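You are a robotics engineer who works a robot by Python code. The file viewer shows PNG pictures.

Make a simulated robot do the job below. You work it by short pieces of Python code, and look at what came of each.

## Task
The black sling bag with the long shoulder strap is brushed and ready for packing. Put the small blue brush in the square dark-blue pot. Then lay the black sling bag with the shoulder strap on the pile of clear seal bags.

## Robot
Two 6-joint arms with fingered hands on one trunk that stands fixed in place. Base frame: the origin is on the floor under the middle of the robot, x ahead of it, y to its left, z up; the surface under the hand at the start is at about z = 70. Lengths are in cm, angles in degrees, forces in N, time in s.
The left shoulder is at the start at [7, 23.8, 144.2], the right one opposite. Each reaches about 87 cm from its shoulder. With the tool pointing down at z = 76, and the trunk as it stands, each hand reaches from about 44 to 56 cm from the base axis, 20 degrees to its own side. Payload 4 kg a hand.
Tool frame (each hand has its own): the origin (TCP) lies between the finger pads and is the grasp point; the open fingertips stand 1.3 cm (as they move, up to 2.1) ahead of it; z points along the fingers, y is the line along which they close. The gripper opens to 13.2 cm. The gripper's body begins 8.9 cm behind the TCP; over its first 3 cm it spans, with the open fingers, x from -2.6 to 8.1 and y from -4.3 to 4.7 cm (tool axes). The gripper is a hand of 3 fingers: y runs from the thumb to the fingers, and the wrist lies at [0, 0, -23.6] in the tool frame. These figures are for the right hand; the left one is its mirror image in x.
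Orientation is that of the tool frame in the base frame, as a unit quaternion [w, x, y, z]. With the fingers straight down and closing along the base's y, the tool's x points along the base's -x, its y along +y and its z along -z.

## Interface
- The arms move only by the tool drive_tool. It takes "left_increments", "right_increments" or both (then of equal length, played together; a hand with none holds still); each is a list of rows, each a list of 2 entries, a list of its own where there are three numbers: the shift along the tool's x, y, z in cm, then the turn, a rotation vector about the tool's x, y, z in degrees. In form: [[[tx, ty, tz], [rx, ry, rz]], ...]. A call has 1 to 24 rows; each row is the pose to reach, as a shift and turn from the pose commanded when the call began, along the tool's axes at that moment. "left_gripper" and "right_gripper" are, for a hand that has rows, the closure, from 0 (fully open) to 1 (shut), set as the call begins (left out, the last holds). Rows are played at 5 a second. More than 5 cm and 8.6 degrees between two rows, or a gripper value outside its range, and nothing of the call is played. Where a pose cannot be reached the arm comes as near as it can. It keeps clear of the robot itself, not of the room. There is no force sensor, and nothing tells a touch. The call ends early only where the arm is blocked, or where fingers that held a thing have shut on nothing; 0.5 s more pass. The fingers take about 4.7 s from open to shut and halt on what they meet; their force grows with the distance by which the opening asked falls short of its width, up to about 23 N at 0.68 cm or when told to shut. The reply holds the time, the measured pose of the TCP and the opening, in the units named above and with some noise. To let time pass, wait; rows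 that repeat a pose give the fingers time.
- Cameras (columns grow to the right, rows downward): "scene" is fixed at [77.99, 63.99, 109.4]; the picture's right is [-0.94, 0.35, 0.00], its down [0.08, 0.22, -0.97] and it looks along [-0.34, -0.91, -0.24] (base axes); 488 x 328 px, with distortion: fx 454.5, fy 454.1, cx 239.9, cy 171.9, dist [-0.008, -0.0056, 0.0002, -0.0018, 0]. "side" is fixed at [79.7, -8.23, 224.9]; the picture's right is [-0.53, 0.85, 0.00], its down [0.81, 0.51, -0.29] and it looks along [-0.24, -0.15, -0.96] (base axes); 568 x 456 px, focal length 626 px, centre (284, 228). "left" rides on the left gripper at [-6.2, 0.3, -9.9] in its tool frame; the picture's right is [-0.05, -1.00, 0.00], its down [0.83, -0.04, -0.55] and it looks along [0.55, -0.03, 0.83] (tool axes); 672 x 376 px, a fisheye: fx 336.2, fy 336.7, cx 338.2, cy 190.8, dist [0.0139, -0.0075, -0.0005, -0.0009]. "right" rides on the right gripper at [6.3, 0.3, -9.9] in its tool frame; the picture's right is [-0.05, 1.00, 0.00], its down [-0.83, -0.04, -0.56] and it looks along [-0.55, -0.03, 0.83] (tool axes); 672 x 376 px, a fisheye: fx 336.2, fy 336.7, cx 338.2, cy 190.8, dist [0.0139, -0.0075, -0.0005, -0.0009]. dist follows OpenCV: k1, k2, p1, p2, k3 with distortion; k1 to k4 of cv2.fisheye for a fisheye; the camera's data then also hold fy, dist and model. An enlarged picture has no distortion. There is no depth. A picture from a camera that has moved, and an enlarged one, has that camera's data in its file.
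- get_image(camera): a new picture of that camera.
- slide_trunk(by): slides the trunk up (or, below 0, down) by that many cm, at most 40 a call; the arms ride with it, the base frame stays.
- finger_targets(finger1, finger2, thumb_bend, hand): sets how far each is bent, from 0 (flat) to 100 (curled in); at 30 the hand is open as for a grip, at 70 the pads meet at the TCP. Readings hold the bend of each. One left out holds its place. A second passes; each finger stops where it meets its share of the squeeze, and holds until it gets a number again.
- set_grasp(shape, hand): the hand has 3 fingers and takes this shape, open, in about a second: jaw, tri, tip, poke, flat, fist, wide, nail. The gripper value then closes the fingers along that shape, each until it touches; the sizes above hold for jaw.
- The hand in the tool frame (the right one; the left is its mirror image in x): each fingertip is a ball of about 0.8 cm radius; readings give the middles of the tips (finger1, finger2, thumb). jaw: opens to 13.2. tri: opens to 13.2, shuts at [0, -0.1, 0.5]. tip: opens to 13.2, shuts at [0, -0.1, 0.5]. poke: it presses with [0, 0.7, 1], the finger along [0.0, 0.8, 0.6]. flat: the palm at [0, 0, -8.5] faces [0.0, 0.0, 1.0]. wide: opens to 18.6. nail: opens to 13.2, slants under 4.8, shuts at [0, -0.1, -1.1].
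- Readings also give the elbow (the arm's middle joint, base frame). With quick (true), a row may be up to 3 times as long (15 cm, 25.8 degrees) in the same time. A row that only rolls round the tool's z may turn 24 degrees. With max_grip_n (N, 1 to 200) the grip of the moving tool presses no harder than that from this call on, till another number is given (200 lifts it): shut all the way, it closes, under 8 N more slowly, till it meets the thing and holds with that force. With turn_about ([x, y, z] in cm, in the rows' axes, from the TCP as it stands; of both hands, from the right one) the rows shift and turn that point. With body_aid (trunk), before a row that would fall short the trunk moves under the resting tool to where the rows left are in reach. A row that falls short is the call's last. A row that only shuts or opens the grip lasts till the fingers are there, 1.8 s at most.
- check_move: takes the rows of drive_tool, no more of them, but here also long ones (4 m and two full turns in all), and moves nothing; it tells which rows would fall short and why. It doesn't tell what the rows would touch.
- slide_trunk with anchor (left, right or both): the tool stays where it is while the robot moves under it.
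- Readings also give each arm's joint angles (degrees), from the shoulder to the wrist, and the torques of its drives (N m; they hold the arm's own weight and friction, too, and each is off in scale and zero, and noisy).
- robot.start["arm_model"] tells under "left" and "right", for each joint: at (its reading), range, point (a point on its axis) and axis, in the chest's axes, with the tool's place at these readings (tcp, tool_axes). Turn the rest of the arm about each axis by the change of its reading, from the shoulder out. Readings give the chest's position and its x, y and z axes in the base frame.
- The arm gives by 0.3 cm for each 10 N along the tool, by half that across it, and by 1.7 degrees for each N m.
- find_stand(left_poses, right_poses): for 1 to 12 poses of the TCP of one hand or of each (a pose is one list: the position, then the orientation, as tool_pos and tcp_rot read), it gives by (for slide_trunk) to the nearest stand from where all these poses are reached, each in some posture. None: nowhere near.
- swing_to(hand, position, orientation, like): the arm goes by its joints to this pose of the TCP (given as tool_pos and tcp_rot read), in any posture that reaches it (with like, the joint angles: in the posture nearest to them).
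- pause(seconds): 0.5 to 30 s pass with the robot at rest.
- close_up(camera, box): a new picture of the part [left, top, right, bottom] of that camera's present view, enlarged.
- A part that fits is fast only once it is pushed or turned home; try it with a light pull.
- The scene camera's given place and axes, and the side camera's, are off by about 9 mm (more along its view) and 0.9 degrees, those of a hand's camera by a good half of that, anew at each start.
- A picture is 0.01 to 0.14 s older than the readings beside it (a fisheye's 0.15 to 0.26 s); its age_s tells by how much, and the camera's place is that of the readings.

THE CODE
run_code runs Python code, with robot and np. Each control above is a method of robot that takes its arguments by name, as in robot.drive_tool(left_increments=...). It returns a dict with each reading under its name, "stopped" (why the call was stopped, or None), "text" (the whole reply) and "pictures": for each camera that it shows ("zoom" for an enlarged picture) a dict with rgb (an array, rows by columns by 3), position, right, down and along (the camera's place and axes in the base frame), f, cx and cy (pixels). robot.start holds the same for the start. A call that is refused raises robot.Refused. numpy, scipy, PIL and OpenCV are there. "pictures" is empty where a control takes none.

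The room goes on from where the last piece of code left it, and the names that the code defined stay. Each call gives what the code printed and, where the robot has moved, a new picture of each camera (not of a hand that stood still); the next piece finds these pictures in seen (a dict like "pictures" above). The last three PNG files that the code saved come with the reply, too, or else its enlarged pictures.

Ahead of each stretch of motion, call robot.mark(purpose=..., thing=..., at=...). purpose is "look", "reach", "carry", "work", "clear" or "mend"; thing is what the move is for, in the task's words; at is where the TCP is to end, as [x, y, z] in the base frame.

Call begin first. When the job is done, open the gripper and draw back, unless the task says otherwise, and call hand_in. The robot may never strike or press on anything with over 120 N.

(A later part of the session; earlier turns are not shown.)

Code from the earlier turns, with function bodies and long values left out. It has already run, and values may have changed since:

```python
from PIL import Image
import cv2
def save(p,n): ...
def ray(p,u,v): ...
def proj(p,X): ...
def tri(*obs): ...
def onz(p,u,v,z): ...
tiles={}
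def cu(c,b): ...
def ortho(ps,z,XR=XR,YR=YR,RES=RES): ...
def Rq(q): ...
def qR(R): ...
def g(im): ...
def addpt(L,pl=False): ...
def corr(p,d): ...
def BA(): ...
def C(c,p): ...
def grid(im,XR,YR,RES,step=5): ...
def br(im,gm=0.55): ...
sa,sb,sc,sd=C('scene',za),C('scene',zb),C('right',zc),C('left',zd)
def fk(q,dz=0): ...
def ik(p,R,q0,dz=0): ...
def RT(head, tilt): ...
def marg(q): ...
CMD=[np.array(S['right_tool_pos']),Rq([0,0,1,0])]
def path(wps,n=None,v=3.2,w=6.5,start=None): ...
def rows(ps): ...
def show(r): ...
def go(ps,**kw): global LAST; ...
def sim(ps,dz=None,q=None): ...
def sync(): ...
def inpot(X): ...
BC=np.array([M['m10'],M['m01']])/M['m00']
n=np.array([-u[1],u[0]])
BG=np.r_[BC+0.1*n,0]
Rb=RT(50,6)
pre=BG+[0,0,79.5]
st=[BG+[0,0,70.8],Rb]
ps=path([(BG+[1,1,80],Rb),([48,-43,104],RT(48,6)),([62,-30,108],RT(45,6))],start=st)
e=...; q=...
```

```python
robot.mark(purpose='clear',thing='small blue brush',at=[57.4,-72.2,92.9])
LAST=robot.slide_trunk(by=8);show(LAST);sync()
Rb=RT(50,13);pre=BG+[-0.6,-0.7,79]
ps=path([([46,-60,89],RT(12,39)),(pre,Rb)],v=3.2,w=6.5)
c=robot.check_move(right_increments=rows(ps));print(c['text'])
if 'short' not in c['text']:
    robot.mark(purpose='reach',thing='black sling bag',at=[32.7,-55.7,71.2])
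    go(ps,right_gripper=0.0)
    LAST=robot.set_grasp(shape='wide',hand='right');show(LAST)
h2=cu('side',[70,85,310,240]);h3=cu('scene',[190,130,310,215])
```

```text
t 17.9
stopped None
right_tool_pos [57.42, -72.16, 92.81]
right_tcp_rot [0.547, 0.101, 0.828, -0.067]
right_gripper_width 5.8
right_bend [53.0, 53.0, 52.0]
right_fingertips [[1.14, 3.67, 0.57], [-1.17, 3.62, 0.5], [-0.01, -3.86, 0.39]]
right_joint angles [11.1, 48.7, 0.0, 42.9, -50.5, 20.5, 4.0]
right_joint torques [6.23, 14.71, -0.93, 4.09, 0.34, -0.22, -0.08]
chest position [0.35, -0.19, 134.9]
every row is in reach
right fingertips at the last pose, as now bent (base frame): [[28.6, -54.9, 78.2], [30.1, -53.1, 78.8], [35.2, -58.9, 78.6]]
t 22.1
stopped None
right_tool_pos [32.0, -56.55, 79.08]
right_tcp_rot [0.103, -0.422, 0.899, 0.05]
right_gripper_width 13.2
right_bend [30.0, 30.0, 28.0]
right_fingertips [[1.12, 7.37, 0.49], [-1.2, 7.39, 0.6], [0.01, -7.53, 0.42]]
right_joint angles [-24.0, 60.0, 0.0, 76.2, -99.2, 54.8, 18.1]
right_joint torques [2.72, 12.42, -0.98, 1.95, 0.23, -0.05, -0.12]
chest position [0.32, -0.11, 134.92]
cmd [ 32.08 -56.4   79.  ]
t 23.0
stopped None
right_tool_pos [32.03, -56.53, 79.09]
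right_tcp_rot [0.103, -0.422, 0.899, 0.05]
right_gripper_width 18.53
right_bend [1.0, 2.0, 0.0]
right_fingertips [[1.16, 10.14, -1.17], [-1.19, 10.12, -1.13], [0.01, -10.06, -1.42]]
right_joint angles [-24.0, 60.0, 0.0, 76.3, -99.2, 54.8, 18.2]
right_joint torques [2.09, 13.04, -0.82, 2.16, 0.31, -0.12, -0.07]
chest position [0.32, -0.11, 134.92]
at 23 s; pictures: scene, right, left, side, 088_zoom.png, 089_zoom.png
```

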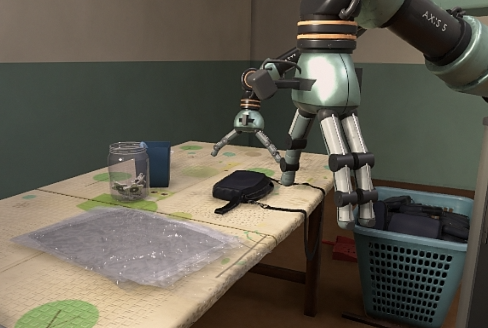

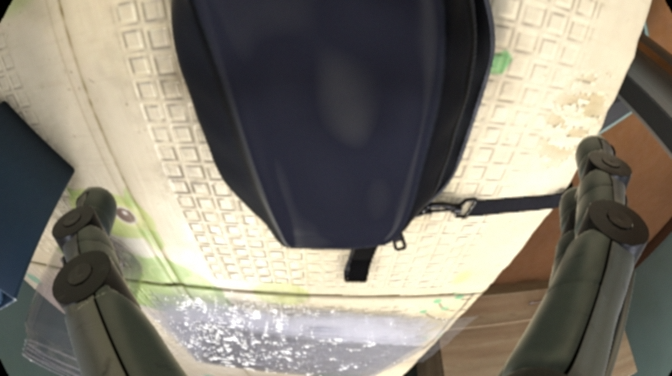

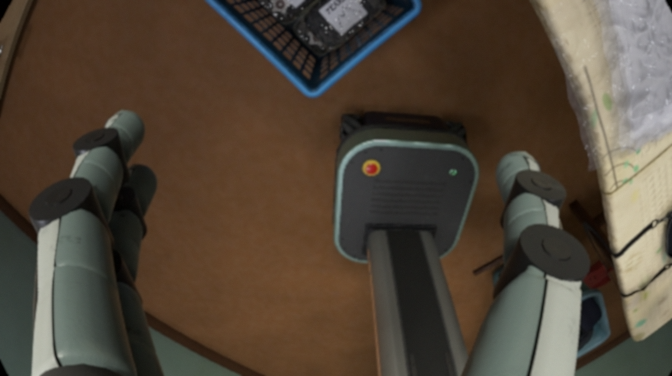

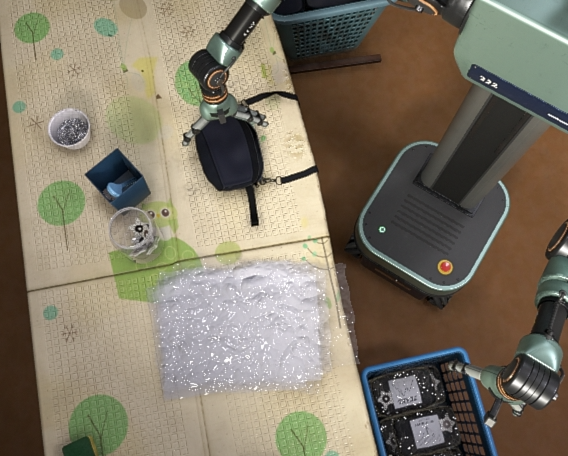

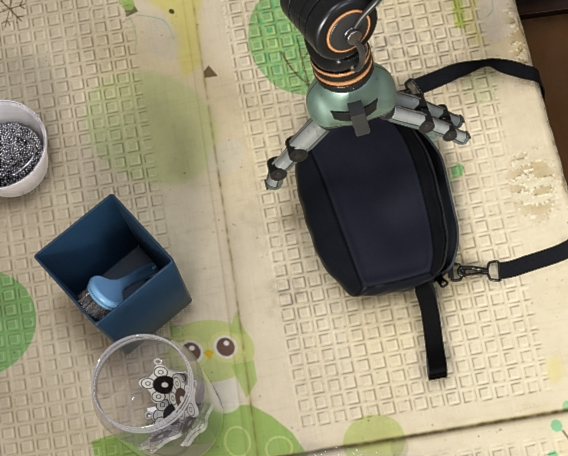

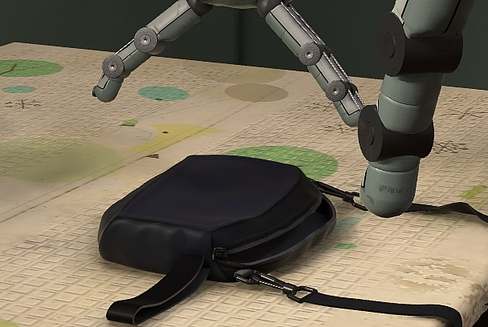

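```python
sync()
go(path([(BG+[0,0,71.0],Rb)],n=6),right_gripper=0.03,max_grip_n=14)
go([(BG+[0,0,z],Rb) for z in(71.1,71.25,71.4,71.5)],right_gripper=0.22)
h2=cu('side',[170,95,310,215]);h3=cu('scene',[195,145,295,215])
```

```text
t 24.7
stopped None
right_tool_pos [32.84, -55.57, 70.89]
right_tcp_rot [0.104, -0.422, 0.899, 0.051]
right_gripper_width 17.89
right_bend [7.0, 7.0, 0.0]
right_fingertips [[1.14, 9.8, -1.0], [-1.2, 9.78, -1.01], [-0.07, -9.99, -1.33]]
right_joint angles [-8.3, 43.9, 0.0, 57.1, -112.0, 57.2, 5.8]
right_joint torques [2.89, 12.33, -0.92, 3.4, 0.24, -0.13, -0.07]
chest position [0.34, -0.1, 134.92]
cmd [ 32.68 -55.7   71.  ]
t 26.0
stopped None
right_tool_pos [32.74, -55.69, 71.45]
right_tcp_rot [0.103, -0.422, 0.899, 0.05]
right_gripper_width 14.12
right_bend [28.0, 29.0, 24.0]
right_fingertips [[1.21, 7.69, 0.26], [-1.12, 7.53, 0.32], [0.06, -7.51, 0.38]]
right_joint angles [-9.2, 44.8, 0.0, 58.5, -111.4, 57.4, 6.6]
right_joint torques [1.99, 11.71, -0.85, 2.86, 0.28, 0.08, -0.02]
chest position [0.32, -0.07, 134.92]
cmd [ 32.68 -55.7   71.5 ]
at 27 s; pictures: scene, right, side, 093_zoom.png, 094_zoom.png
```

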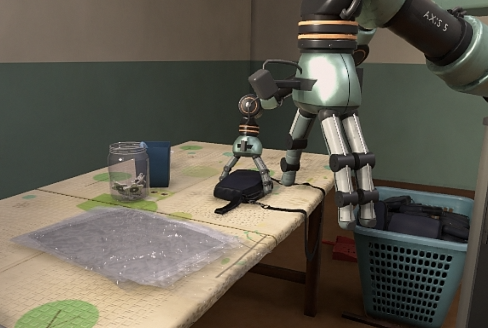

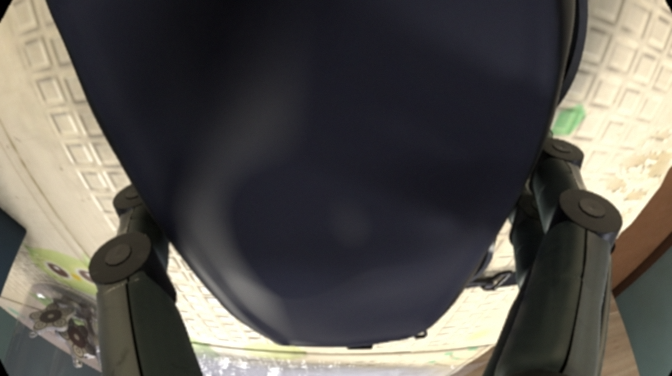

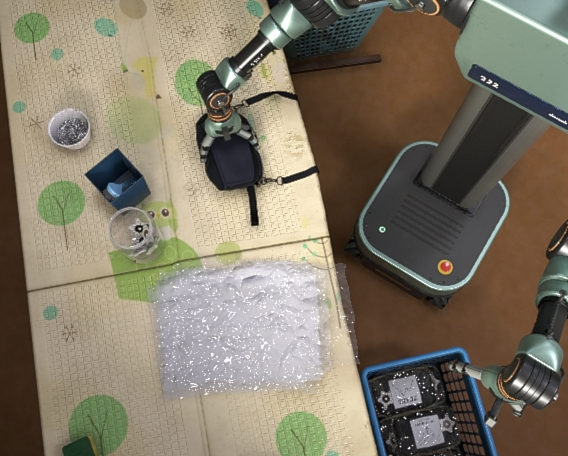

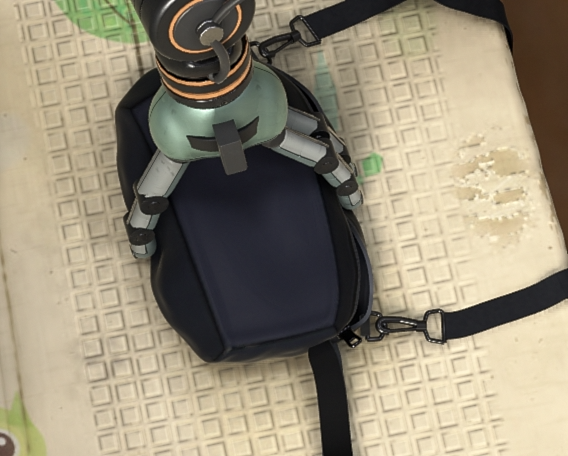

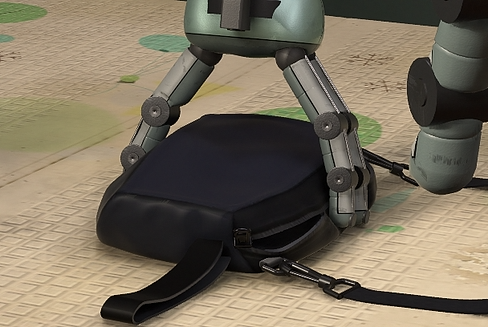

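```python
go([(BG+[0,0,z],Rb) for z in(71.75,71.9,71.97,72.02,72.06,72.1)],right_gripper=0.55)
h2=cu('side',[170,95,310,215]);h3=cu('scene',[195,145,295,215])
```

```text
t 28.3
stopped None
right_tool_pos [32.71, -55.56, 72.0]
right_tcp_rot [0.103, -0.422, 0.899, 0.05]
right_gripper_width 9.73
right_bend [43.0, 44.0, 41.0]
right_fingertips [[1.24, 5.22, 0.65], [-1.21, 5.09, 0.67], [0.03, -4.92, 0.59]]
right_joint angles [-10.2, 45.5, 0.0, 60.3, -111.0, 57.6, 7.9]
right_joint torques [2.98, 13.14, -0.75, 2.8, 0.4, -0.2, -0.17]
chest position [0.33, -0.09, 134.92]
cmd [ 32.68 -55.7   72.1 ]
at 29 s; pictures: scene, right, side, 097_zoom.png, 098_zoom.png
```

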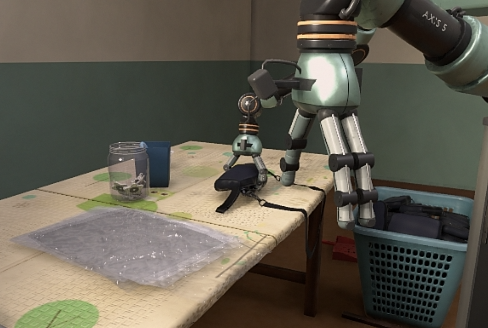

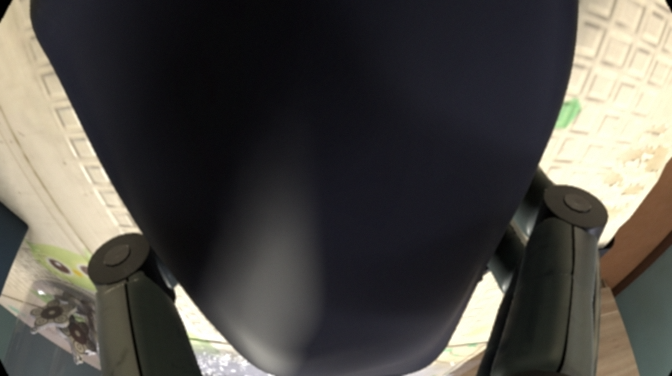

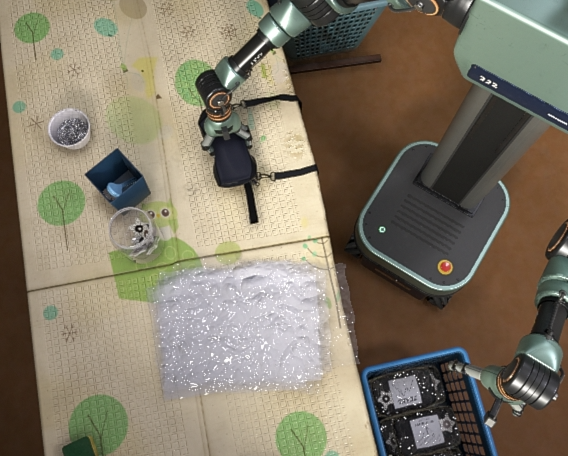

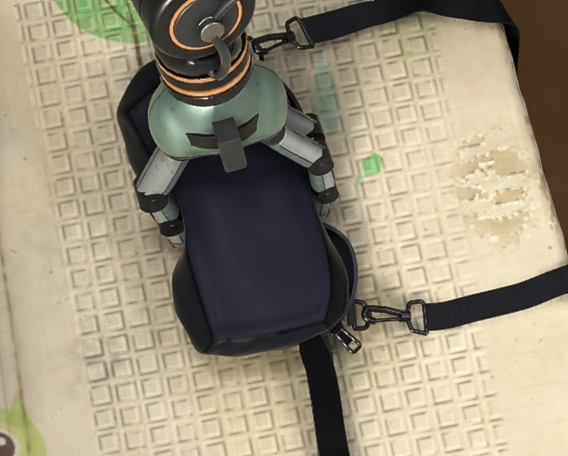

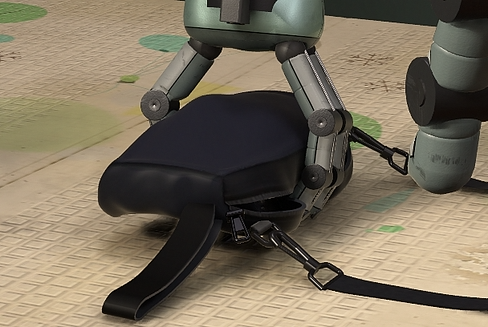

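```python
E1,E2=np.array([24.3,-33.7,70]),np.array([10,-49.2,70]);nn=np.cross(E1-E2,[0,0,1.])
o,d=ray(sb,205,272);Bt=o+d*((E1-o)@nn)/(d@nn);print('strap bottom',Bt)
L=np.linalg.norm(Bt-E1)+np.linalg.norm(Bt-E2)+2+np.hypot(10.7,10.3)+7+np.hypot(11,6.5);print('L',L,'hang',np.sqrt((L/2)**2-10**2))
xr,yr=(38,100),(-58,6)
sc_=[C('scene',t) for t in tiles['scene']];sd_=[C('side',t) for t in tiles['side']]
Image.fromarray(np.hstack([grid(ortho(p,70.5,xr,yr,0.08),xr,yr,0.08,10) for p in(sd_,sc_)])).save('o.png')
sync()
ps=path([(BG+[1,1.3,80],Rb),([45,-39,103],RT(50,18)),([57,-27,112],RT(52,26))],v=3.3)
q=sim(ps);print(len(ps))
if len(ps)<=24: print(robot.check_move(right_increments=rows(ps))['text'])
p2=path([([69.5,-29.5,73],RT(46,15))],start=list((ps[-1][0]-[0,0,17],ps[-1][1])))
sim(p2,dz=-26.2,q=q)
```

```text
strap bottom [ 17.79 -40.75  52.4 ]
L 77.69025376748029 hang 37.535901249522055
[ 32.79 -55.48  73.12] [ -12.86   47.62    0.     64.73 -110.16   57.77   11.48] 0.0
[ 32.94 -55.3   74.82] [ -15.55   50.36    0.     69.24 -108.64   57.92   14.85] 0.0
[ 33.2  -54.98  77.05] [ -18.92   54.26    0.     74.67 -106.38   57.67   19.12] 0.0
[ 33.62 -54.47  79.68] [ -22.78   59.45    0.     80.53 -103.27   56.65   24.04] 0.0
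[ 34.23 -53.68  82.51] [-27.01  65.94   0.    86.31 -99.31  54.44  29.27] 0.0
[ 35.04 -52.54  85.29] [-31.82  73.93   0.    91.69 -94.24  50.41  34.43] 0.0
[ 36.04 -51.12  88.02] [-42.91  90.01   0.    96.46 -81.31  38.07  37.97] 0.05
[ 37.18 -49.47  90.67] [-37.87  90.01   0.    99.16 -83.74  43.58  42.49] 0.72
[ 38.45 -47.65  93.23] [-33.01  90.01   0.   102.32 -85.82  48.26  47.12] 1.01
[ 39.83 -45.72  95.68] [-28.48  90.01   0.   105.66 -87.38  51.91  51.57] 0.95
[ 41.28 -43.73  98.  ] [-24.35  90.01   0.   108.91 -88.39  54.49  55.62] 0.59
[ 42.79 -41.74 100.17] [-22.74  93.05   0.   111.83 -86.81  53.    59.01] 0.0
[ 44.33 -39.81 102.18] [-29.42 109.15   0.   112.72 -73.9   39.98  58.77] 0.0
[ 45.9  -37.96 104.02] [-31.49 118.65   0.   112.89 -63.76  33.87  56.45] 0.0
[ 47.64 -36.07 105.74] [-32.99 127.2    0.   112.28 -51.45  29.19  50.97] 0.0
[ 49.55 -34.11 107.36] [-34.32 135.1    0.   110.91 -36.53  26.05  42.22] 0.0
[ 51.6  -32.09 108.87] [-35.63 142.33   0.   108.86 -20.05  24.72  31.4 ] 0.0
[ 53.49 -30.28 110.09] [-36.5  147.     0.   106.9   -6.87  24.74  22.07] 0.28
[ 55.04 -28.82 110.98] [-36.3  147.     0.   106.36   0.96  24.34  14.71] 1.45
[ 56.22 -27.72 111.61] [-36.29 147.     0.   105.95   7.12  24.17   8.88] 2.35
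[ 57. -27. 112.] [-36.35 147.     0.   105.69  11.27  24.14   4.95] 2.96
21
right hand would fall short: row 8, 9, 10, 11, 12 (row 8: the arm can't take that pose from this posture; short by 2.2 cm and 0.0 degrees; another posture of the arm reaches the last pose; with body_aid the robot looks for a place from which the rows are in reach)
right fingertips at the last pose, as now bent (base frame): [[53.6, -25.5, 111.0], [55.0, -23.8, 112.0], [60.0, -29.2, 111.6]]
[ 57.56 -27.11  94.01] [-38.24 147.     0.   104.67  13.9   23.59   2.09] 3.32
[ 58.58 -27.32  92.22] [-41.49 147.     0.   102.76  18.77  22.92  -3.09] 4.01
[ 59.91 -27.58  89.87] [-45.67 147.     0.   100.14  25.6   22.48 -10.2 ] 4.99
[ 61.25 -27.85  87.52] [-49.75 147.     0.    97.41  32.55  22.52 -17.27] 6.06
[ 62.58 -28.12  85.17] [-53.71 147.     0.    94.59  39.21  22.99 -23.9 ] 7.21
[ 63.92 -28.38  82.83] [-57.56 147.     0.    91.71  45.27  23.84 -29.79] 8.45
[ 65.25 -28.65  80.48] [-61.26 147.     0.    88.79  50.58  24.95 -34.78] 9.77
[ 66.59 -28.92  78.13] [-64.83 147.     0.    85.85  55.11  26.22 -38.86] 11.17
[ 67.92 -29.18  75.78] [-66.   147.     0.    85.49  58.13  24.91 -41.64] 12.7
[ 68.94 -29.39  73.99] [-66.   147.     0.    86.09  59.87  23.1  -43.29] 14.04
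[ 69.5 -29.5  73. ] [-66.   147.     0.    86.37  60.77  22.19 -44.11] 14.84
at 30 s; pictures: scene, right, side, o.png
```

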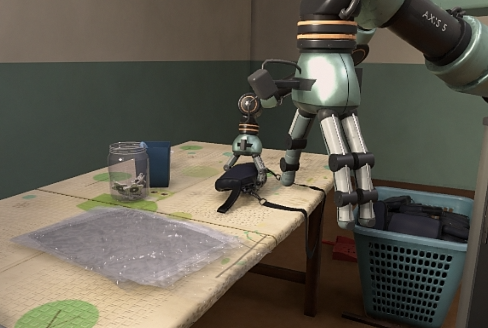

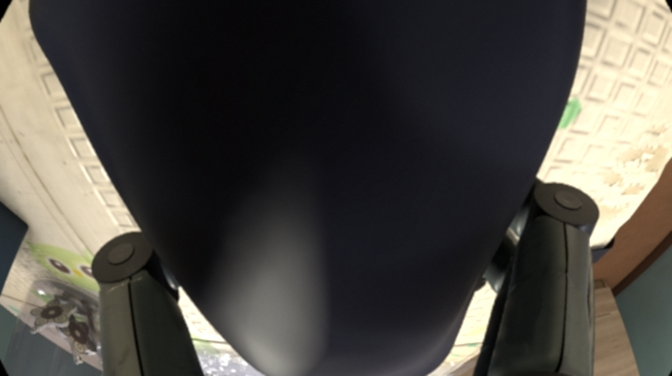

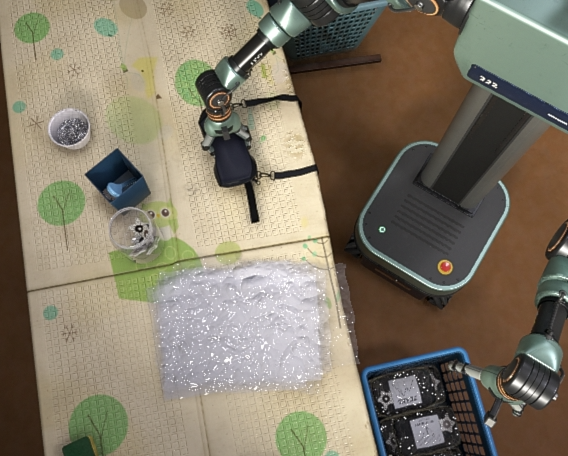

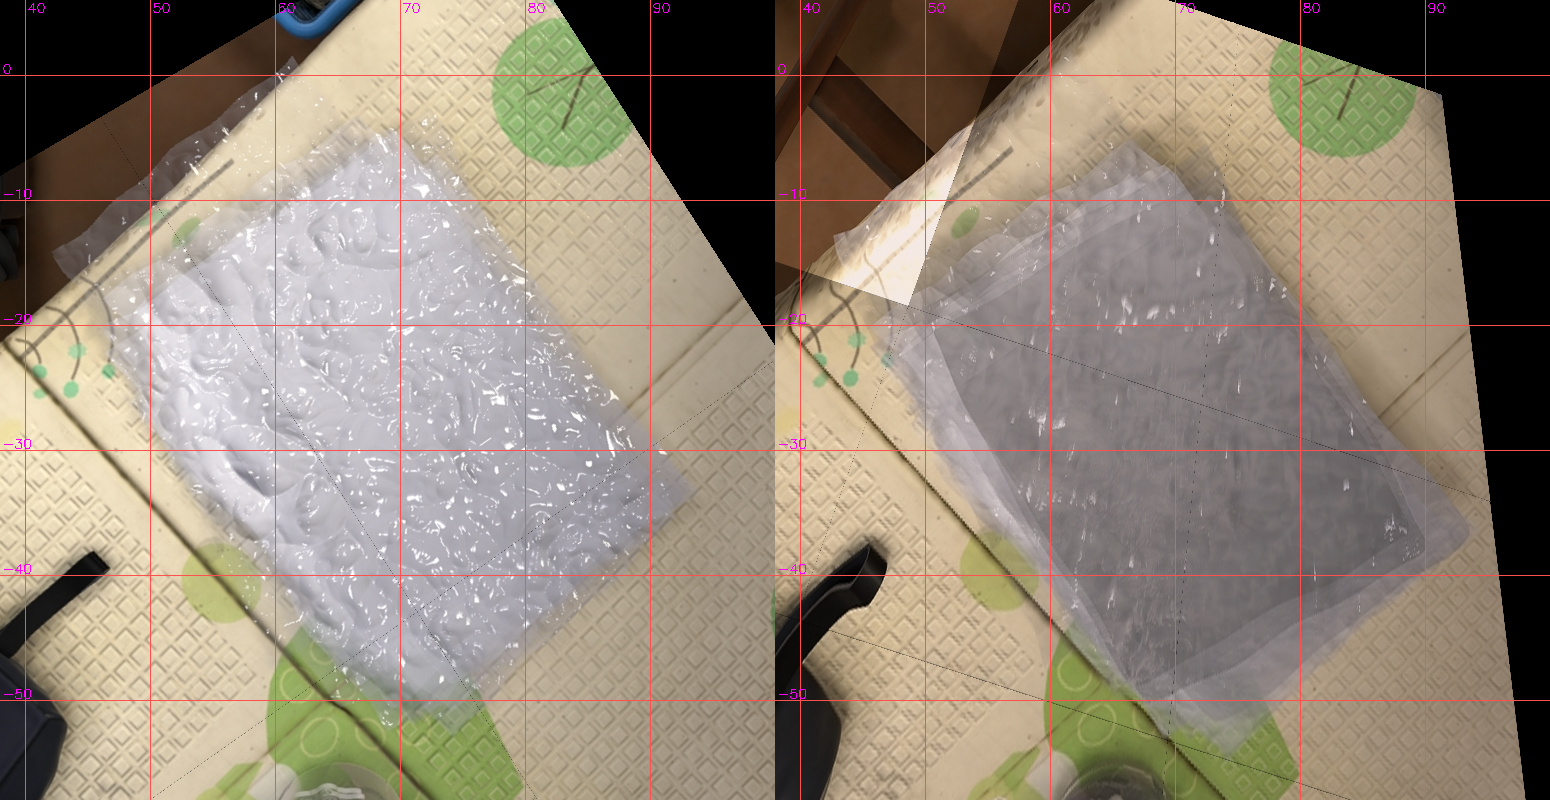

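```python
ps=path([(BG+[1.5,2,78],Rb),([47,-39,95],RT(48,13)),([58,-27.5,110.5],RT(48,24))],v=3.1)
q=sim(ps);print(len(ps))
if len(ps)<=24: print(robot.check_move(right_increments=rows(ps))['text'])
p2=path([([69.5,-29.5,74.5],RT(46,15))],start=list((ps[-1][0]-[0,0,15],ps[-1][1])))
sim(p2,dz=-24.2,q=q)
```

```text
[ 32.89 -55.33  72.96] [ -12.53   47.24    0.     64.53 -110.61   57.83   11.49] 0.0
[ 33.18 -54.95  74.41] [ -14.65   49.29    0.     68.7  -109.86   58.18   14.8 ] 0.0
[ 33.63 -54.38  76.26] [ -17.05   52.02    0.     73.65 -108.85   58.49   18.94] 0.0
[ 34.3  -53.54  78.34] [ -19.2    55.07    0.     78.84 -107.91   58.81   23.64] 0.0
[ 35.31 -52.32  80.55] [ -20.5    57.91    0.     84.02 -107.6    59.55   28.9 ] 0.0
[ 36.54 -50.87  82.59] [ -20.41   59.77    0.     88.48 -108.18   61.09   33.98] 0.0
[ 37.94 -49.23  84.52] [ -18.87   60.34    0.     92.29 -109.68   63.79   38.67] 0.0
[ 39.46 -47.47  86.36] [ -15.96   59.46    0.     95.48 -111.97   67.8    42.76] 0.0
[ 41.06 -45.64  88.15] [ -11.98   57.24    0.     98.07 -114.85   72.93   46.13] 0.0
[ 42.7  -43.78  89.93] [  -7.36   54.      0.    100.08 -118.06   78.79   48.75] 0.0
[ 44.33 -41.95  91.72] [  -2.45   50.16    0.    101.58 -121.39   84.91   50.69] 0.0
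[ 45.9  -40.2   93.58] [   2.47   46.12    0.    102.62 -124.66   90.95   52.06] 0.0
[ 47.38 -38.58  95.52] [   7.25   42.21    0.    103.29 -127.68   96.66   52.98] 0.0
[ 48.82 -37.02  97.51] [  11.75   38.59    0.    103.61 -130.2   101.53   53.63] 0.0
[ 50.27 -35.48  99.51] [  15.97   35.26    0.    103.61 -132.21  105.46   54.17] 0.0
[ 51.71 -33.95 101.53] [  19.97   32.19    0.    103.34 -133.8   108.57   54.68] 0.0
[ 53.15 -32.44 103.56] [  23.77   29.36    0.    102.8  -135.06  110.98   55.21] 0.0
[ 54.59 -30.95 105.61] [  27.44   26.72    0.    102.03 -136.08  112.79   55.76] 0.0
[ 55.81 -29.7  107.35] [  30.47   24.6     0.    101.17 -136.83  113.92   56.23] 0.0
[ 56.79 -28.72 108.75] [  32.85   22.95    0.    100.35 -137.39  114.6    56.6 ] 0.0
[ 57.52 -27.98 109.8 ] [  34.61   21.75    0.     99.66 -137.81  114.99   56.86] 0.0
[ 58.  -27.5 110.5] [  35.67   21.08    0.     99.23 -137.92  115.     57.07] 0.06
22
every row is in reach
right fingertips at the last pose, as now bent (base frame): [[54.7, -25.8, 109.5], [56.2, -24.2, 110.4], [60.9, -29.9, 110.1]]
[ 58.59 -27.6   94.42] [  35.57   20.14    0.     97.24 -139.88  114.01   55.43] 0.0
[ 59.69 -27.79  92.41] [  35.52   18.69    0.     93.45 -142.98  111.74   52.68] 0.0
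[ 61.04 -28.03  89.94] [  35.83   17.03    0.     88.33 -146.47  108.64   49.56] 0.0
[ 62.4  -28.26  87.47] [  36.59   15.51    0.     82.61 -149.64  105.19   46.71] 0.0
[ 63.75 -28.5   85.  ] [  37.83   14.12    0.     76.2  -152.5   101.36   44.1 ] 0.0
[ 65.1  -28.74  82.53] [  39.65   12.85    0.     68.9  -155.08   97.07   41.69] 0.0
[ 66.46 -28.97  80.06] [  42.21   11.69    0.     60.35 -157.41   92.16   39.4 ] 0.0
[ 67.81 -29.21  77.59] [  45.89   10.63    0.     49.79 -159.54   86.28   37.11] 0.0
[ 68.91 -29.4   75.58] [  50.46    9.83    0.     38.21 -161.14   80.06   34.99] 0.0
[ 69.5 -29.5  74.5] [  54.39    9.41    0.     29.1  -161.97   75.32   33.47] 0.0
at 30 s; pictures: scene, side
```

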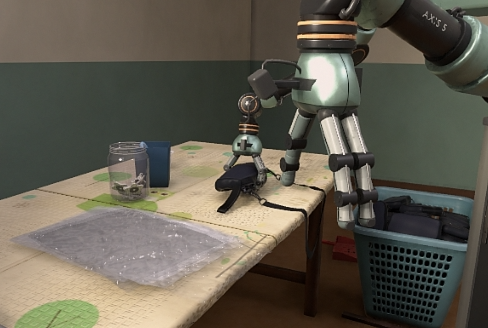

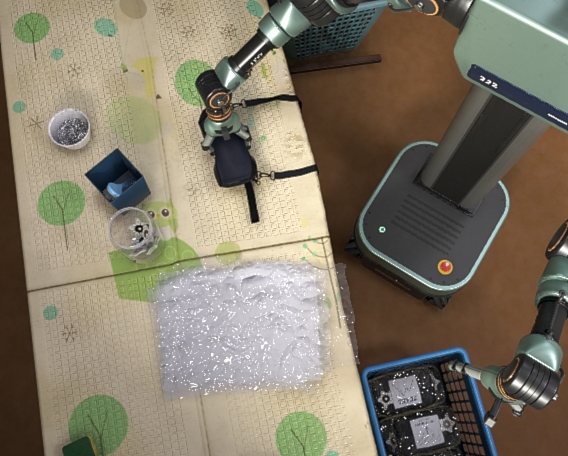

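```python
ps=path([(BG+[1.5,2,78],Rb),([46.5,-39.5,97.5],RT(47,14)),([58,-27.5,111.5],RT(48,26))],v=3.1)
q=sim(ps)
c=robot.check_move(right_increments=rows(ps));print(c['text'])
if 'short' not in c['text'] and q[1]<60:
    robot.mark(purpose='carry',thing='black sling bag',at=[69.5,-29.5,74.5])
    go(ps)
    h2=cu('side',[140,180,400,410]);h3=cu('scene',[20,40,340,300])
```

```text
[ 32.9  -55.32  72.96] [ -12.52   47.22    0.     64.54 -110.64   57.83   11.51] 0.0
[ 33.2  -54.92  74.4 ] [ -14.62   49.26    0.     68.72 -109.91   58.2    14.84] 0.0
[ 33.66 -54.35  76.27] [ -17.03   52.      0.     73.71 -108.9    58.52   19.01] 0.0
[ 34.33 -53.51  78.44] [ -19.31   55.22    0.     79.05 -107.84   58.81   23.83] 0.0
[ 35.29 -52.34  80.82] [ -21.     58.62    0.     84.51 -107.03   59.25   29.31] 0.0
[ 36.42 -50.99  83.1 ] [ -21.62   61.48    0.     89.29 -106.72   60.1    34.68] 0.0
[ 37.68 -49.51  85.29] [ -20.99   63.43    0.     93.45 -107.03   61.77   39.78] 0.0
[ 39.05 -47.91  87.42] [ -18.96   64.11    0.     97.   -108.08   64.65   44.4 ] 0.0
[ 40.5  -46.25  89.49] [ -15.56   63.26    0.     99.97 -109.85   68.91   48.36] 0.0
[ 41.99 -44.54  91.51] [ -11.08   60.96    0.    102.34 -112.21   74.39   51.57] 0.0
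[ 43.51 -42.82  93.51] [  -5.92   57.54    0.    104.14 -114.94   80.66   54.01] 0.0
[ 45.02 -41.13  95.5 ] [  -0.48   53.44    0.    105.39 -117.87   87.22   55.76] 0.0
[ 46.5 -39.5  97.5] [   4.96   49.05    0.    106.13 -120.84   93.67   56.88] 0.0
[ 47.96 -37.91  99.49] [  10.13   44.74    0.    106.4  -123.57   99.38   57.55] 0.0
[ 49.46 -36.3  101.45] [  14.91   40.68    0.    106.27 -125.91  103.97   58.  ] 0.0
[ 50.99 -34.68 103.38] [  19.34   36.87    0.    105.79 -127.95  107.55   58.31] 0.0
[ 52.55 -33.05 105.29] [  23.48   33.3     0.    105.   -129.75  110.23   58.52] 0.0
[ 54.14 -31.41 107.17] [  27.36   29.92    0.    103.91 -131.39  112.12   58.64] 0.0
[ 55.51 -30.02 108.74] [  30.49   27.19    0.    102.76 -132.69  113.19   58.66] 0.0
[ 56.61 -28.9  109.98] [  32.9    25.08    0.    101.68 -133.71  113.73   58.62] 0.0
[ 57.45 -28.06 110.89] [  34.66   23.54    0.    100.78 -134.47  113.98   58.55] 0.0
[ 58.  -27.5 111.5] [  35.81   22.53    0.    100.14 -134.97  114.07   58.48] 0.0
every row is in reach
right fingertips at the last pose, as now bent (base frame): [[54.7, -25.8, 110.5], [56.2, -24.2, 111.5], [60.9, -29.9, 111.1]]
t 34.9
stopped None
right_tool_pos [58.04, -27.51, 111.75]
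right_tcp_rot [0.205, -0.395, 0.891, 0.093]
right_gripper_width 5.76
right_bend [52.0, 53.0, 53.0]
right_fingertips [[1.15, 3.65, 0.56], [-1.12, 3.69, 0.5], [-0.03, -3.84, 0.44]]
right_joint angles [35.3, 23.1, 0.0, 100.7, -134.4, 113.8, 58.9]
right_joint torques [12.11, 4.65, -0.92, 4.81, 0.37, -0.51, -0.09]
chest position [0.46, -0.09, 134.99]
cmd [ 58.  -27.5 111.5]
at 36 s; pictures: scene, right, side, 106_zoom.png, 107_zoom.png
```

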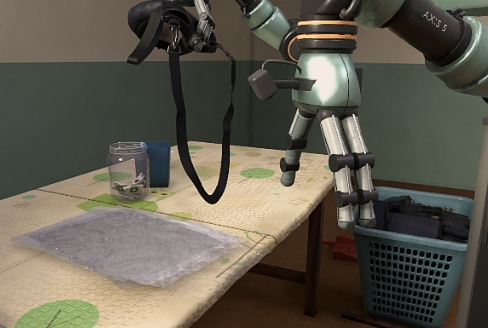

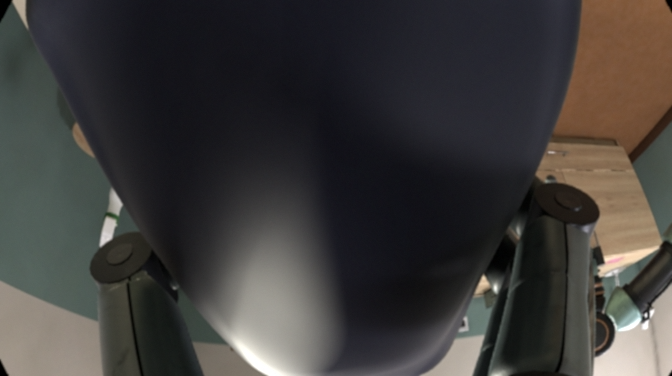

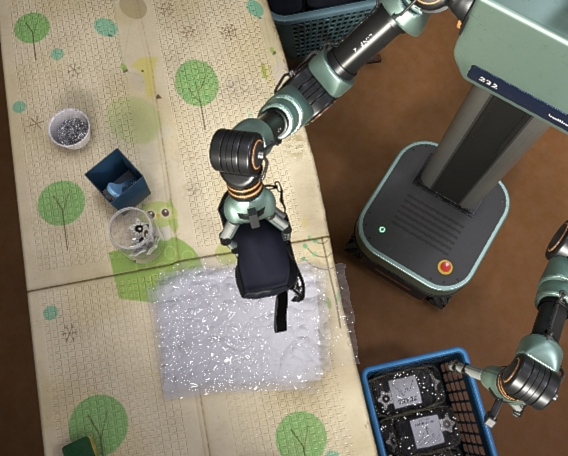

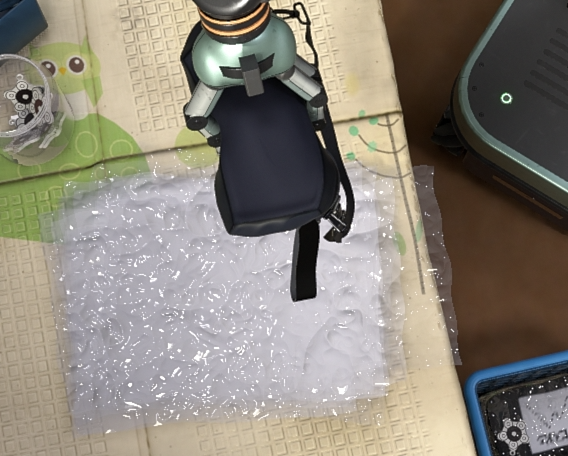

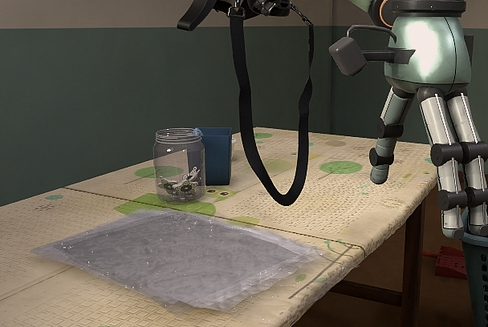

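```python
c2,c3=C('side',h2),C('scene',h3)
print('bottom',tri((c2,340,238),(c3,286,205)))
sS,sC=C('side',seen['side']),C('scene',seen['scene'])
print('SW ring',tri((c2,308,22),(sC,232,60)),'NE ring',tri((c2,342,218),(sC,174,52)),'loop',tri((c2,303,299),(sC,133,63)))
h3=cu('scene',[105,0,255,100])
Image.fromarray(br(h3['rgb'],.55)).resize((976,654),Image.BICUBIC).save('a.png')
```

```text
bottom (array([ 55.76, -18.02,  80.42]), array([2.04, 2.04]))
SW ring (array([ 45.51, -30.65, 108.43]), array([0.04, 0.04])) NE ring (array([ 60.85, -17.28, 109.87]), array([0.36, 0.36])) loop (array([ 68.6 , -16.35, 107.87]), array([0., 0.]))
at 36 s; pictures: a.png
```

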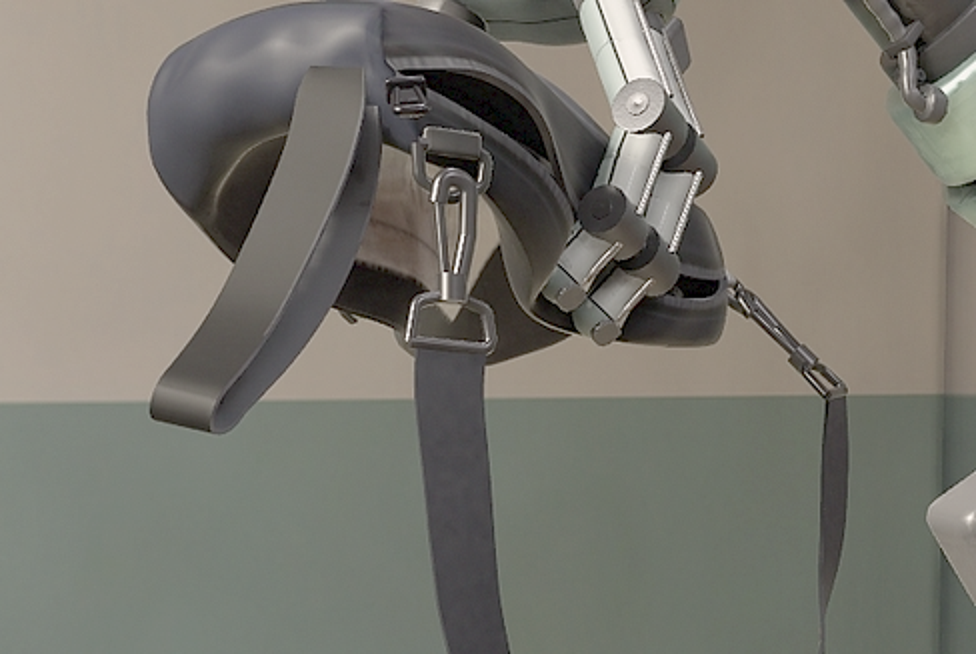

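```python
sync()
ps=path([([63,-26.3,104.5],RT(47,23)),([69.8,-29.7,90.5],RT(45,15))],v=2.2)
q=sim(ps)
c=robot.check_move(right_increments=rows(ps));print(c['text'])
if 'short' not in c['text']:
    go(ps)
    h2=cu('side',[140,210,380,410]);h3=cu('scene',[10,90,290,300])
```

```text
[ 58.52 -27.31 111.11] [  36.15   21.43    0.     98.85 -136.61  113.76   57.5 ] 0.0
[ 59.33 -27.01 110.02] [  36.29   19.74    0.     96.7  -139.25  112.75   55.82] 0.0
[ 60.44 -26.67 108.47] [  36.57   17.66    0.     93.47 -142.61  111.07   53.6 ] 0.0
[ 61.6  -26.42 106.77] [  36.99   15.78    0.     89.71 -145.8   108.96   51.38] 0.0
[ 62.69 -26.31 105.03] [  37.52   14.27    0.     85.72 -148.54  106.63   49.38] 0.0
[ 63.71 -26.33 103.27] [  38.19   13.08    0.     81.47 -150.9   104.1    47.53] 0.0
[ 64.7  -26.46 101.49] [  39.1    12.1     0.     76.83 -152.99  101.37   45.79] 0.0
[ 65.66 -26.71  99.7 ] [  40.27   11.33    0.     71.72 -154.86   98.44   44.11] 0.0
[ 66.58 -27.07  97.88] [  41.77   10.72    0.     66.05 -156.54   95.26   42.48] 0.0
[ 67.46 -27.55  96.05] [  43.68   10.26    0.     59.64 -158.08   91.75   40.82] 0.0
[ 68.3  -28.16  94.19] [  46.14    9.94    0.     52.17 -159.5    87.78   39.1 ] 0.0
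[ 69.03 -28.82  92.47] [  49.2     9.73    0.     43.78 -160.75   83.42   37.34] 0.0
[ 69.52 -29.36  91.23] [  52.22    9.62    0.     36.18 -161.62   79.55   35.86] 0.0
[ 69.8 -29.7  90.5] [  54.68    9.57    0.     30.35 -162.16   76.63   34.8 ] 0.0
every row is in reach
right fingertips at the last pose, as now bent (base frame): [[66.5, -27.9, 89.4], [68.1, -26.2, 90.0], [72.5, -32.4, 89.9]]
t 39.9
stopped None
right_tool_pos [69.67, -29.74, 90.19]
right_tcp_rot [0.122, -0.379, 0.916, 0.051]
right_gripper_width 5.76
right_bend [52.0, 53.0, 53.0]
right_fingertips [[1.15, 3.65, 0.56], [-1.12, 3.69, 0.5], [-0.03, -3.84, 0.44]]
right_joint angles [52.9, 9.9, 0.0, 32.7, -161.6, 77.0, 34.9]
right_joint torques [16.42, 1.32, -0.63, 6.26, 0.31, -0.15, -0.06]
chest position [0.46, -0.04, 134.91]
cmd [ 69.8 -29.7  90.5]
at 40 s; pictures: scene, right, side, 112_zoom.png, 113_zoom.png
```

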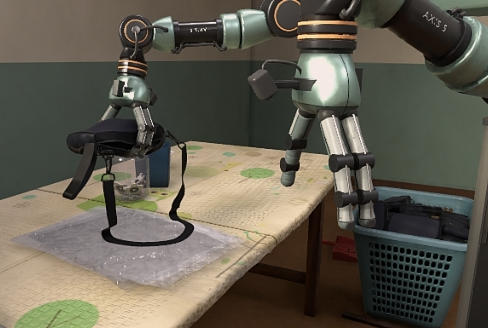

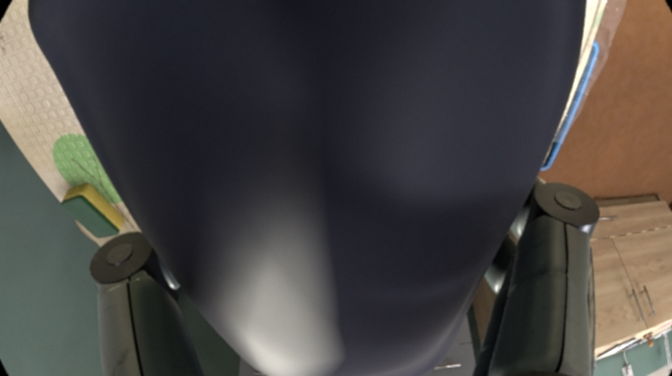

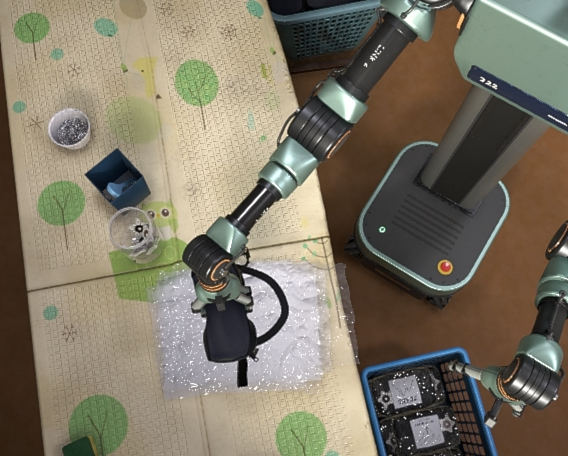

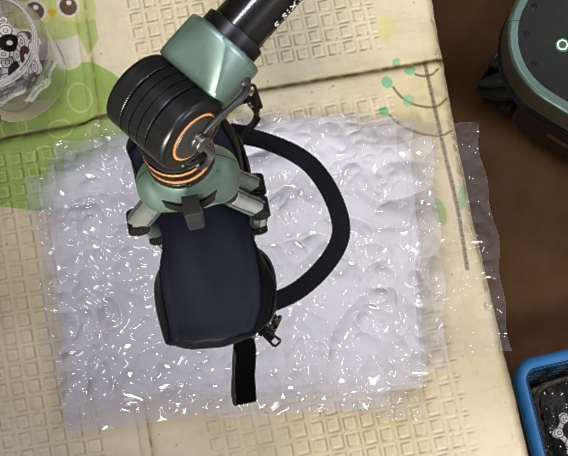

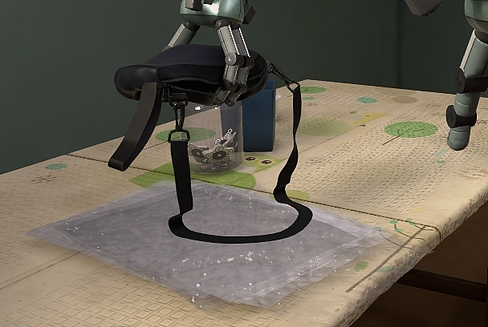

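```python
c2,c3=C('side',h2),C('scene',h3)
cur=[(270,143),(298,155),(321,175),(336,198),(341,225),(334,252),(316,276),(292,294)]
ims=[]
for z in(71,71.5,72,72.5):
    im=cv2.resize(h3['rgb'],None,fx=4,fy=4,interpolation=cv2.INTER_CUBIC)
    X=np.array([onz(c2,*uv,z) for uv in cur])
    for q_ in proj(c3,X): cv2.circle(im,(int(q_[0]*4),int(q_[1]*4)),3,(255,0,0),-1)
    cv2.putText(im,str(z),(620,760),0,1,(255,0,0),2);ims.append(im[720:1020,600:1300])
print(X)
Image.fromarray(np.vstack([np.hstack(ims[:2]),np.hstack(ims[2:])])).save('a.png')
print('loop',tri((c2,245,402),(c3,116,168)))
```

```text
[[ 56.73 -31.97  72.5 ]
 [ 56.2  -28.69  72.5 ]
 [ 56.7  -25.4   72.5 ]
 [ 57.94 -22.68  72.5 ]
 [ 60.1  -20.66  72.5 ]
 [ 62.93 -19.74  72.5 ]
 [ 66.09 -19.97  72.5 ]
 [ 69.03 -21.08  72.5 ]]
loop (array([ 80.85, -18.27,  84.17]), array([0.06, 0.06]))
at 40 s; pictures: a.png
```

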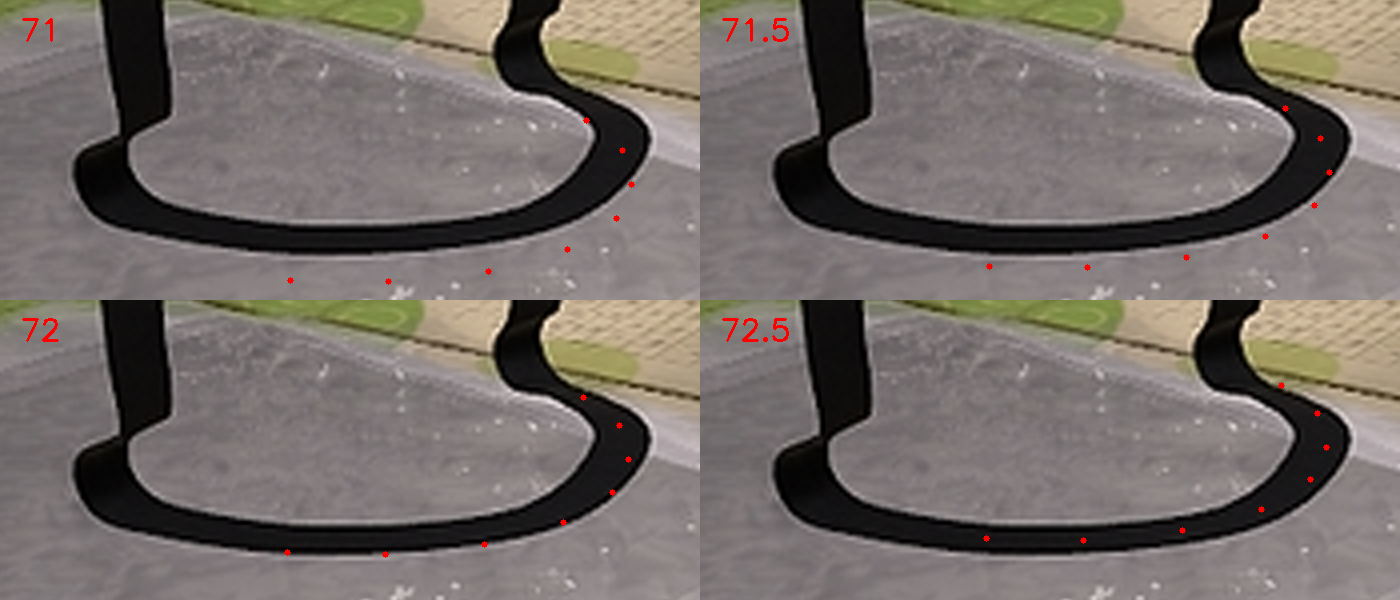

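```python
LAST=robot.slide_trunk(by=-15.7);show(LAST)
h2=cu('side',[140,210,380,410]);h3=cu('scene',[10,120,270,300])
```

```text
t 42.6
stopped None
right_tool_pos [69.65, -29.59, 74.53]
right_tcp_rot [0.122, -0.379, 0.916, 0.051]
right_gripper_width 5.76
right_bend [52.0, 53.0, 53.0]
right_fingertips [[1.15, 3.65, 0.56], [-1.12, 3.69, 0.5], [-0.03, -3.84, 0.44]]
right_joint angles [53.0, 9.8, 0.0, 32.6, -161.6, 77.1, 35.0]
right_joint torques [17.18, 1.35, -0.92, 5.83, 0.35, -0.31, -0.12]
chest position [0.29, -0.09, 119.22]
at 43 s; pictures: scene, right, left, side, 116_zoom.png, 117_zoom.png
```

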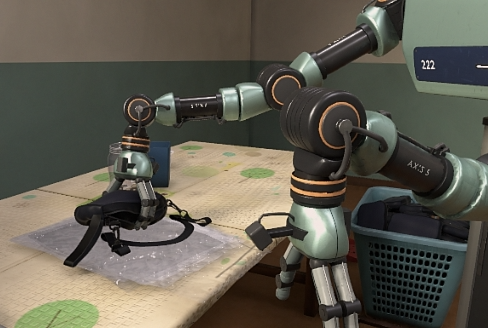

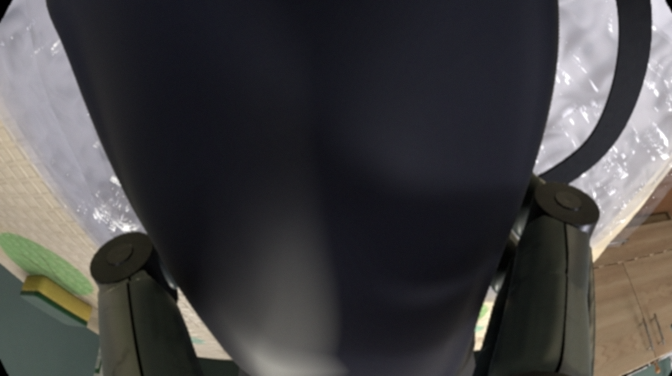

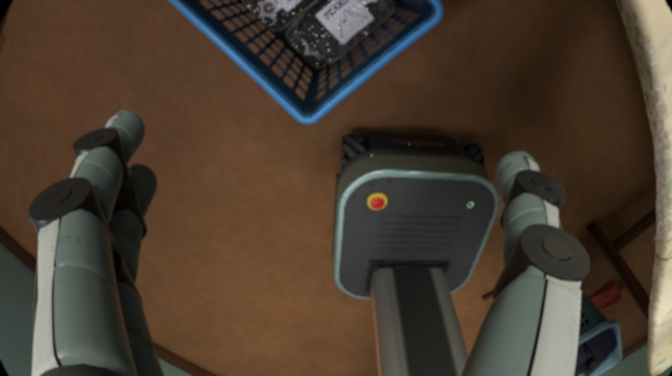

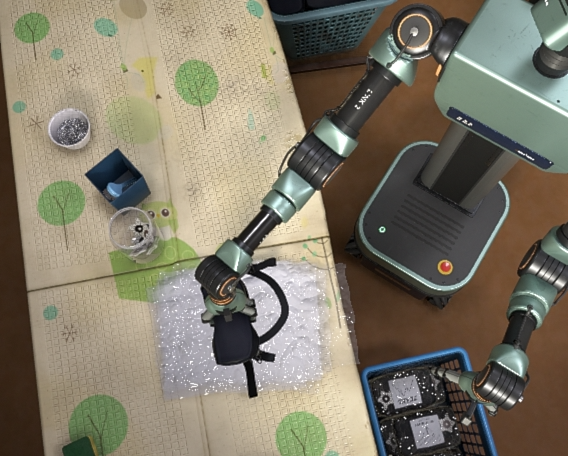

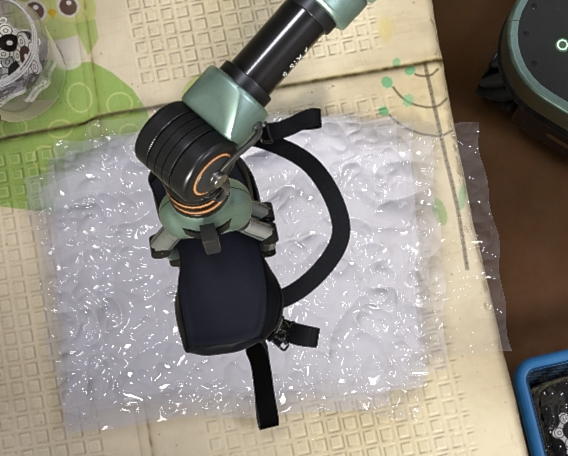

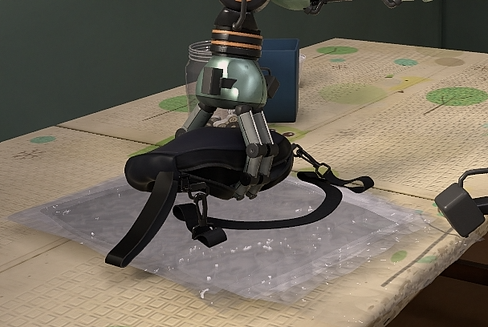

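```python
sync()
robot.mark(purpose='clear',thing='black sling bag',at=[61,-33,92])
go([(CMD[0].copy(),CMD[1])]*2,right_gripper=0.0)
h2=cu('side',[140,210,380,410]);h3=cu('scene',[10,120,270,300])
```

```text
t 44.2
stopped None
right_tool_pos [69.48, -29.6, 74.42]
right_tcp_rot [0.122, -0.379, 0.916, 0.051]
right_gripper_width 18.53
right_bend [4.0, 2.0, 0.0]
right_fingertips [[1.22, 9.87, -0.89], [-1.18, 10.16, -1.34], [0.01, -10.1, -1.49]]
right_joint angles [53.0, 9.9, 0.0, 32.6, -161.5, 77.0, 34.9]
right_joint torques [16.67, 1.35, -1.0, 6.38, 0.32, -0.18, -0.11]
chest position [0.31, -0.09, 119.21]
cmd [ 69.65 -29.59  74.53]
at 44 s; pictures: scene, right, side, 120_zoom.png, 121_zoom.png
```

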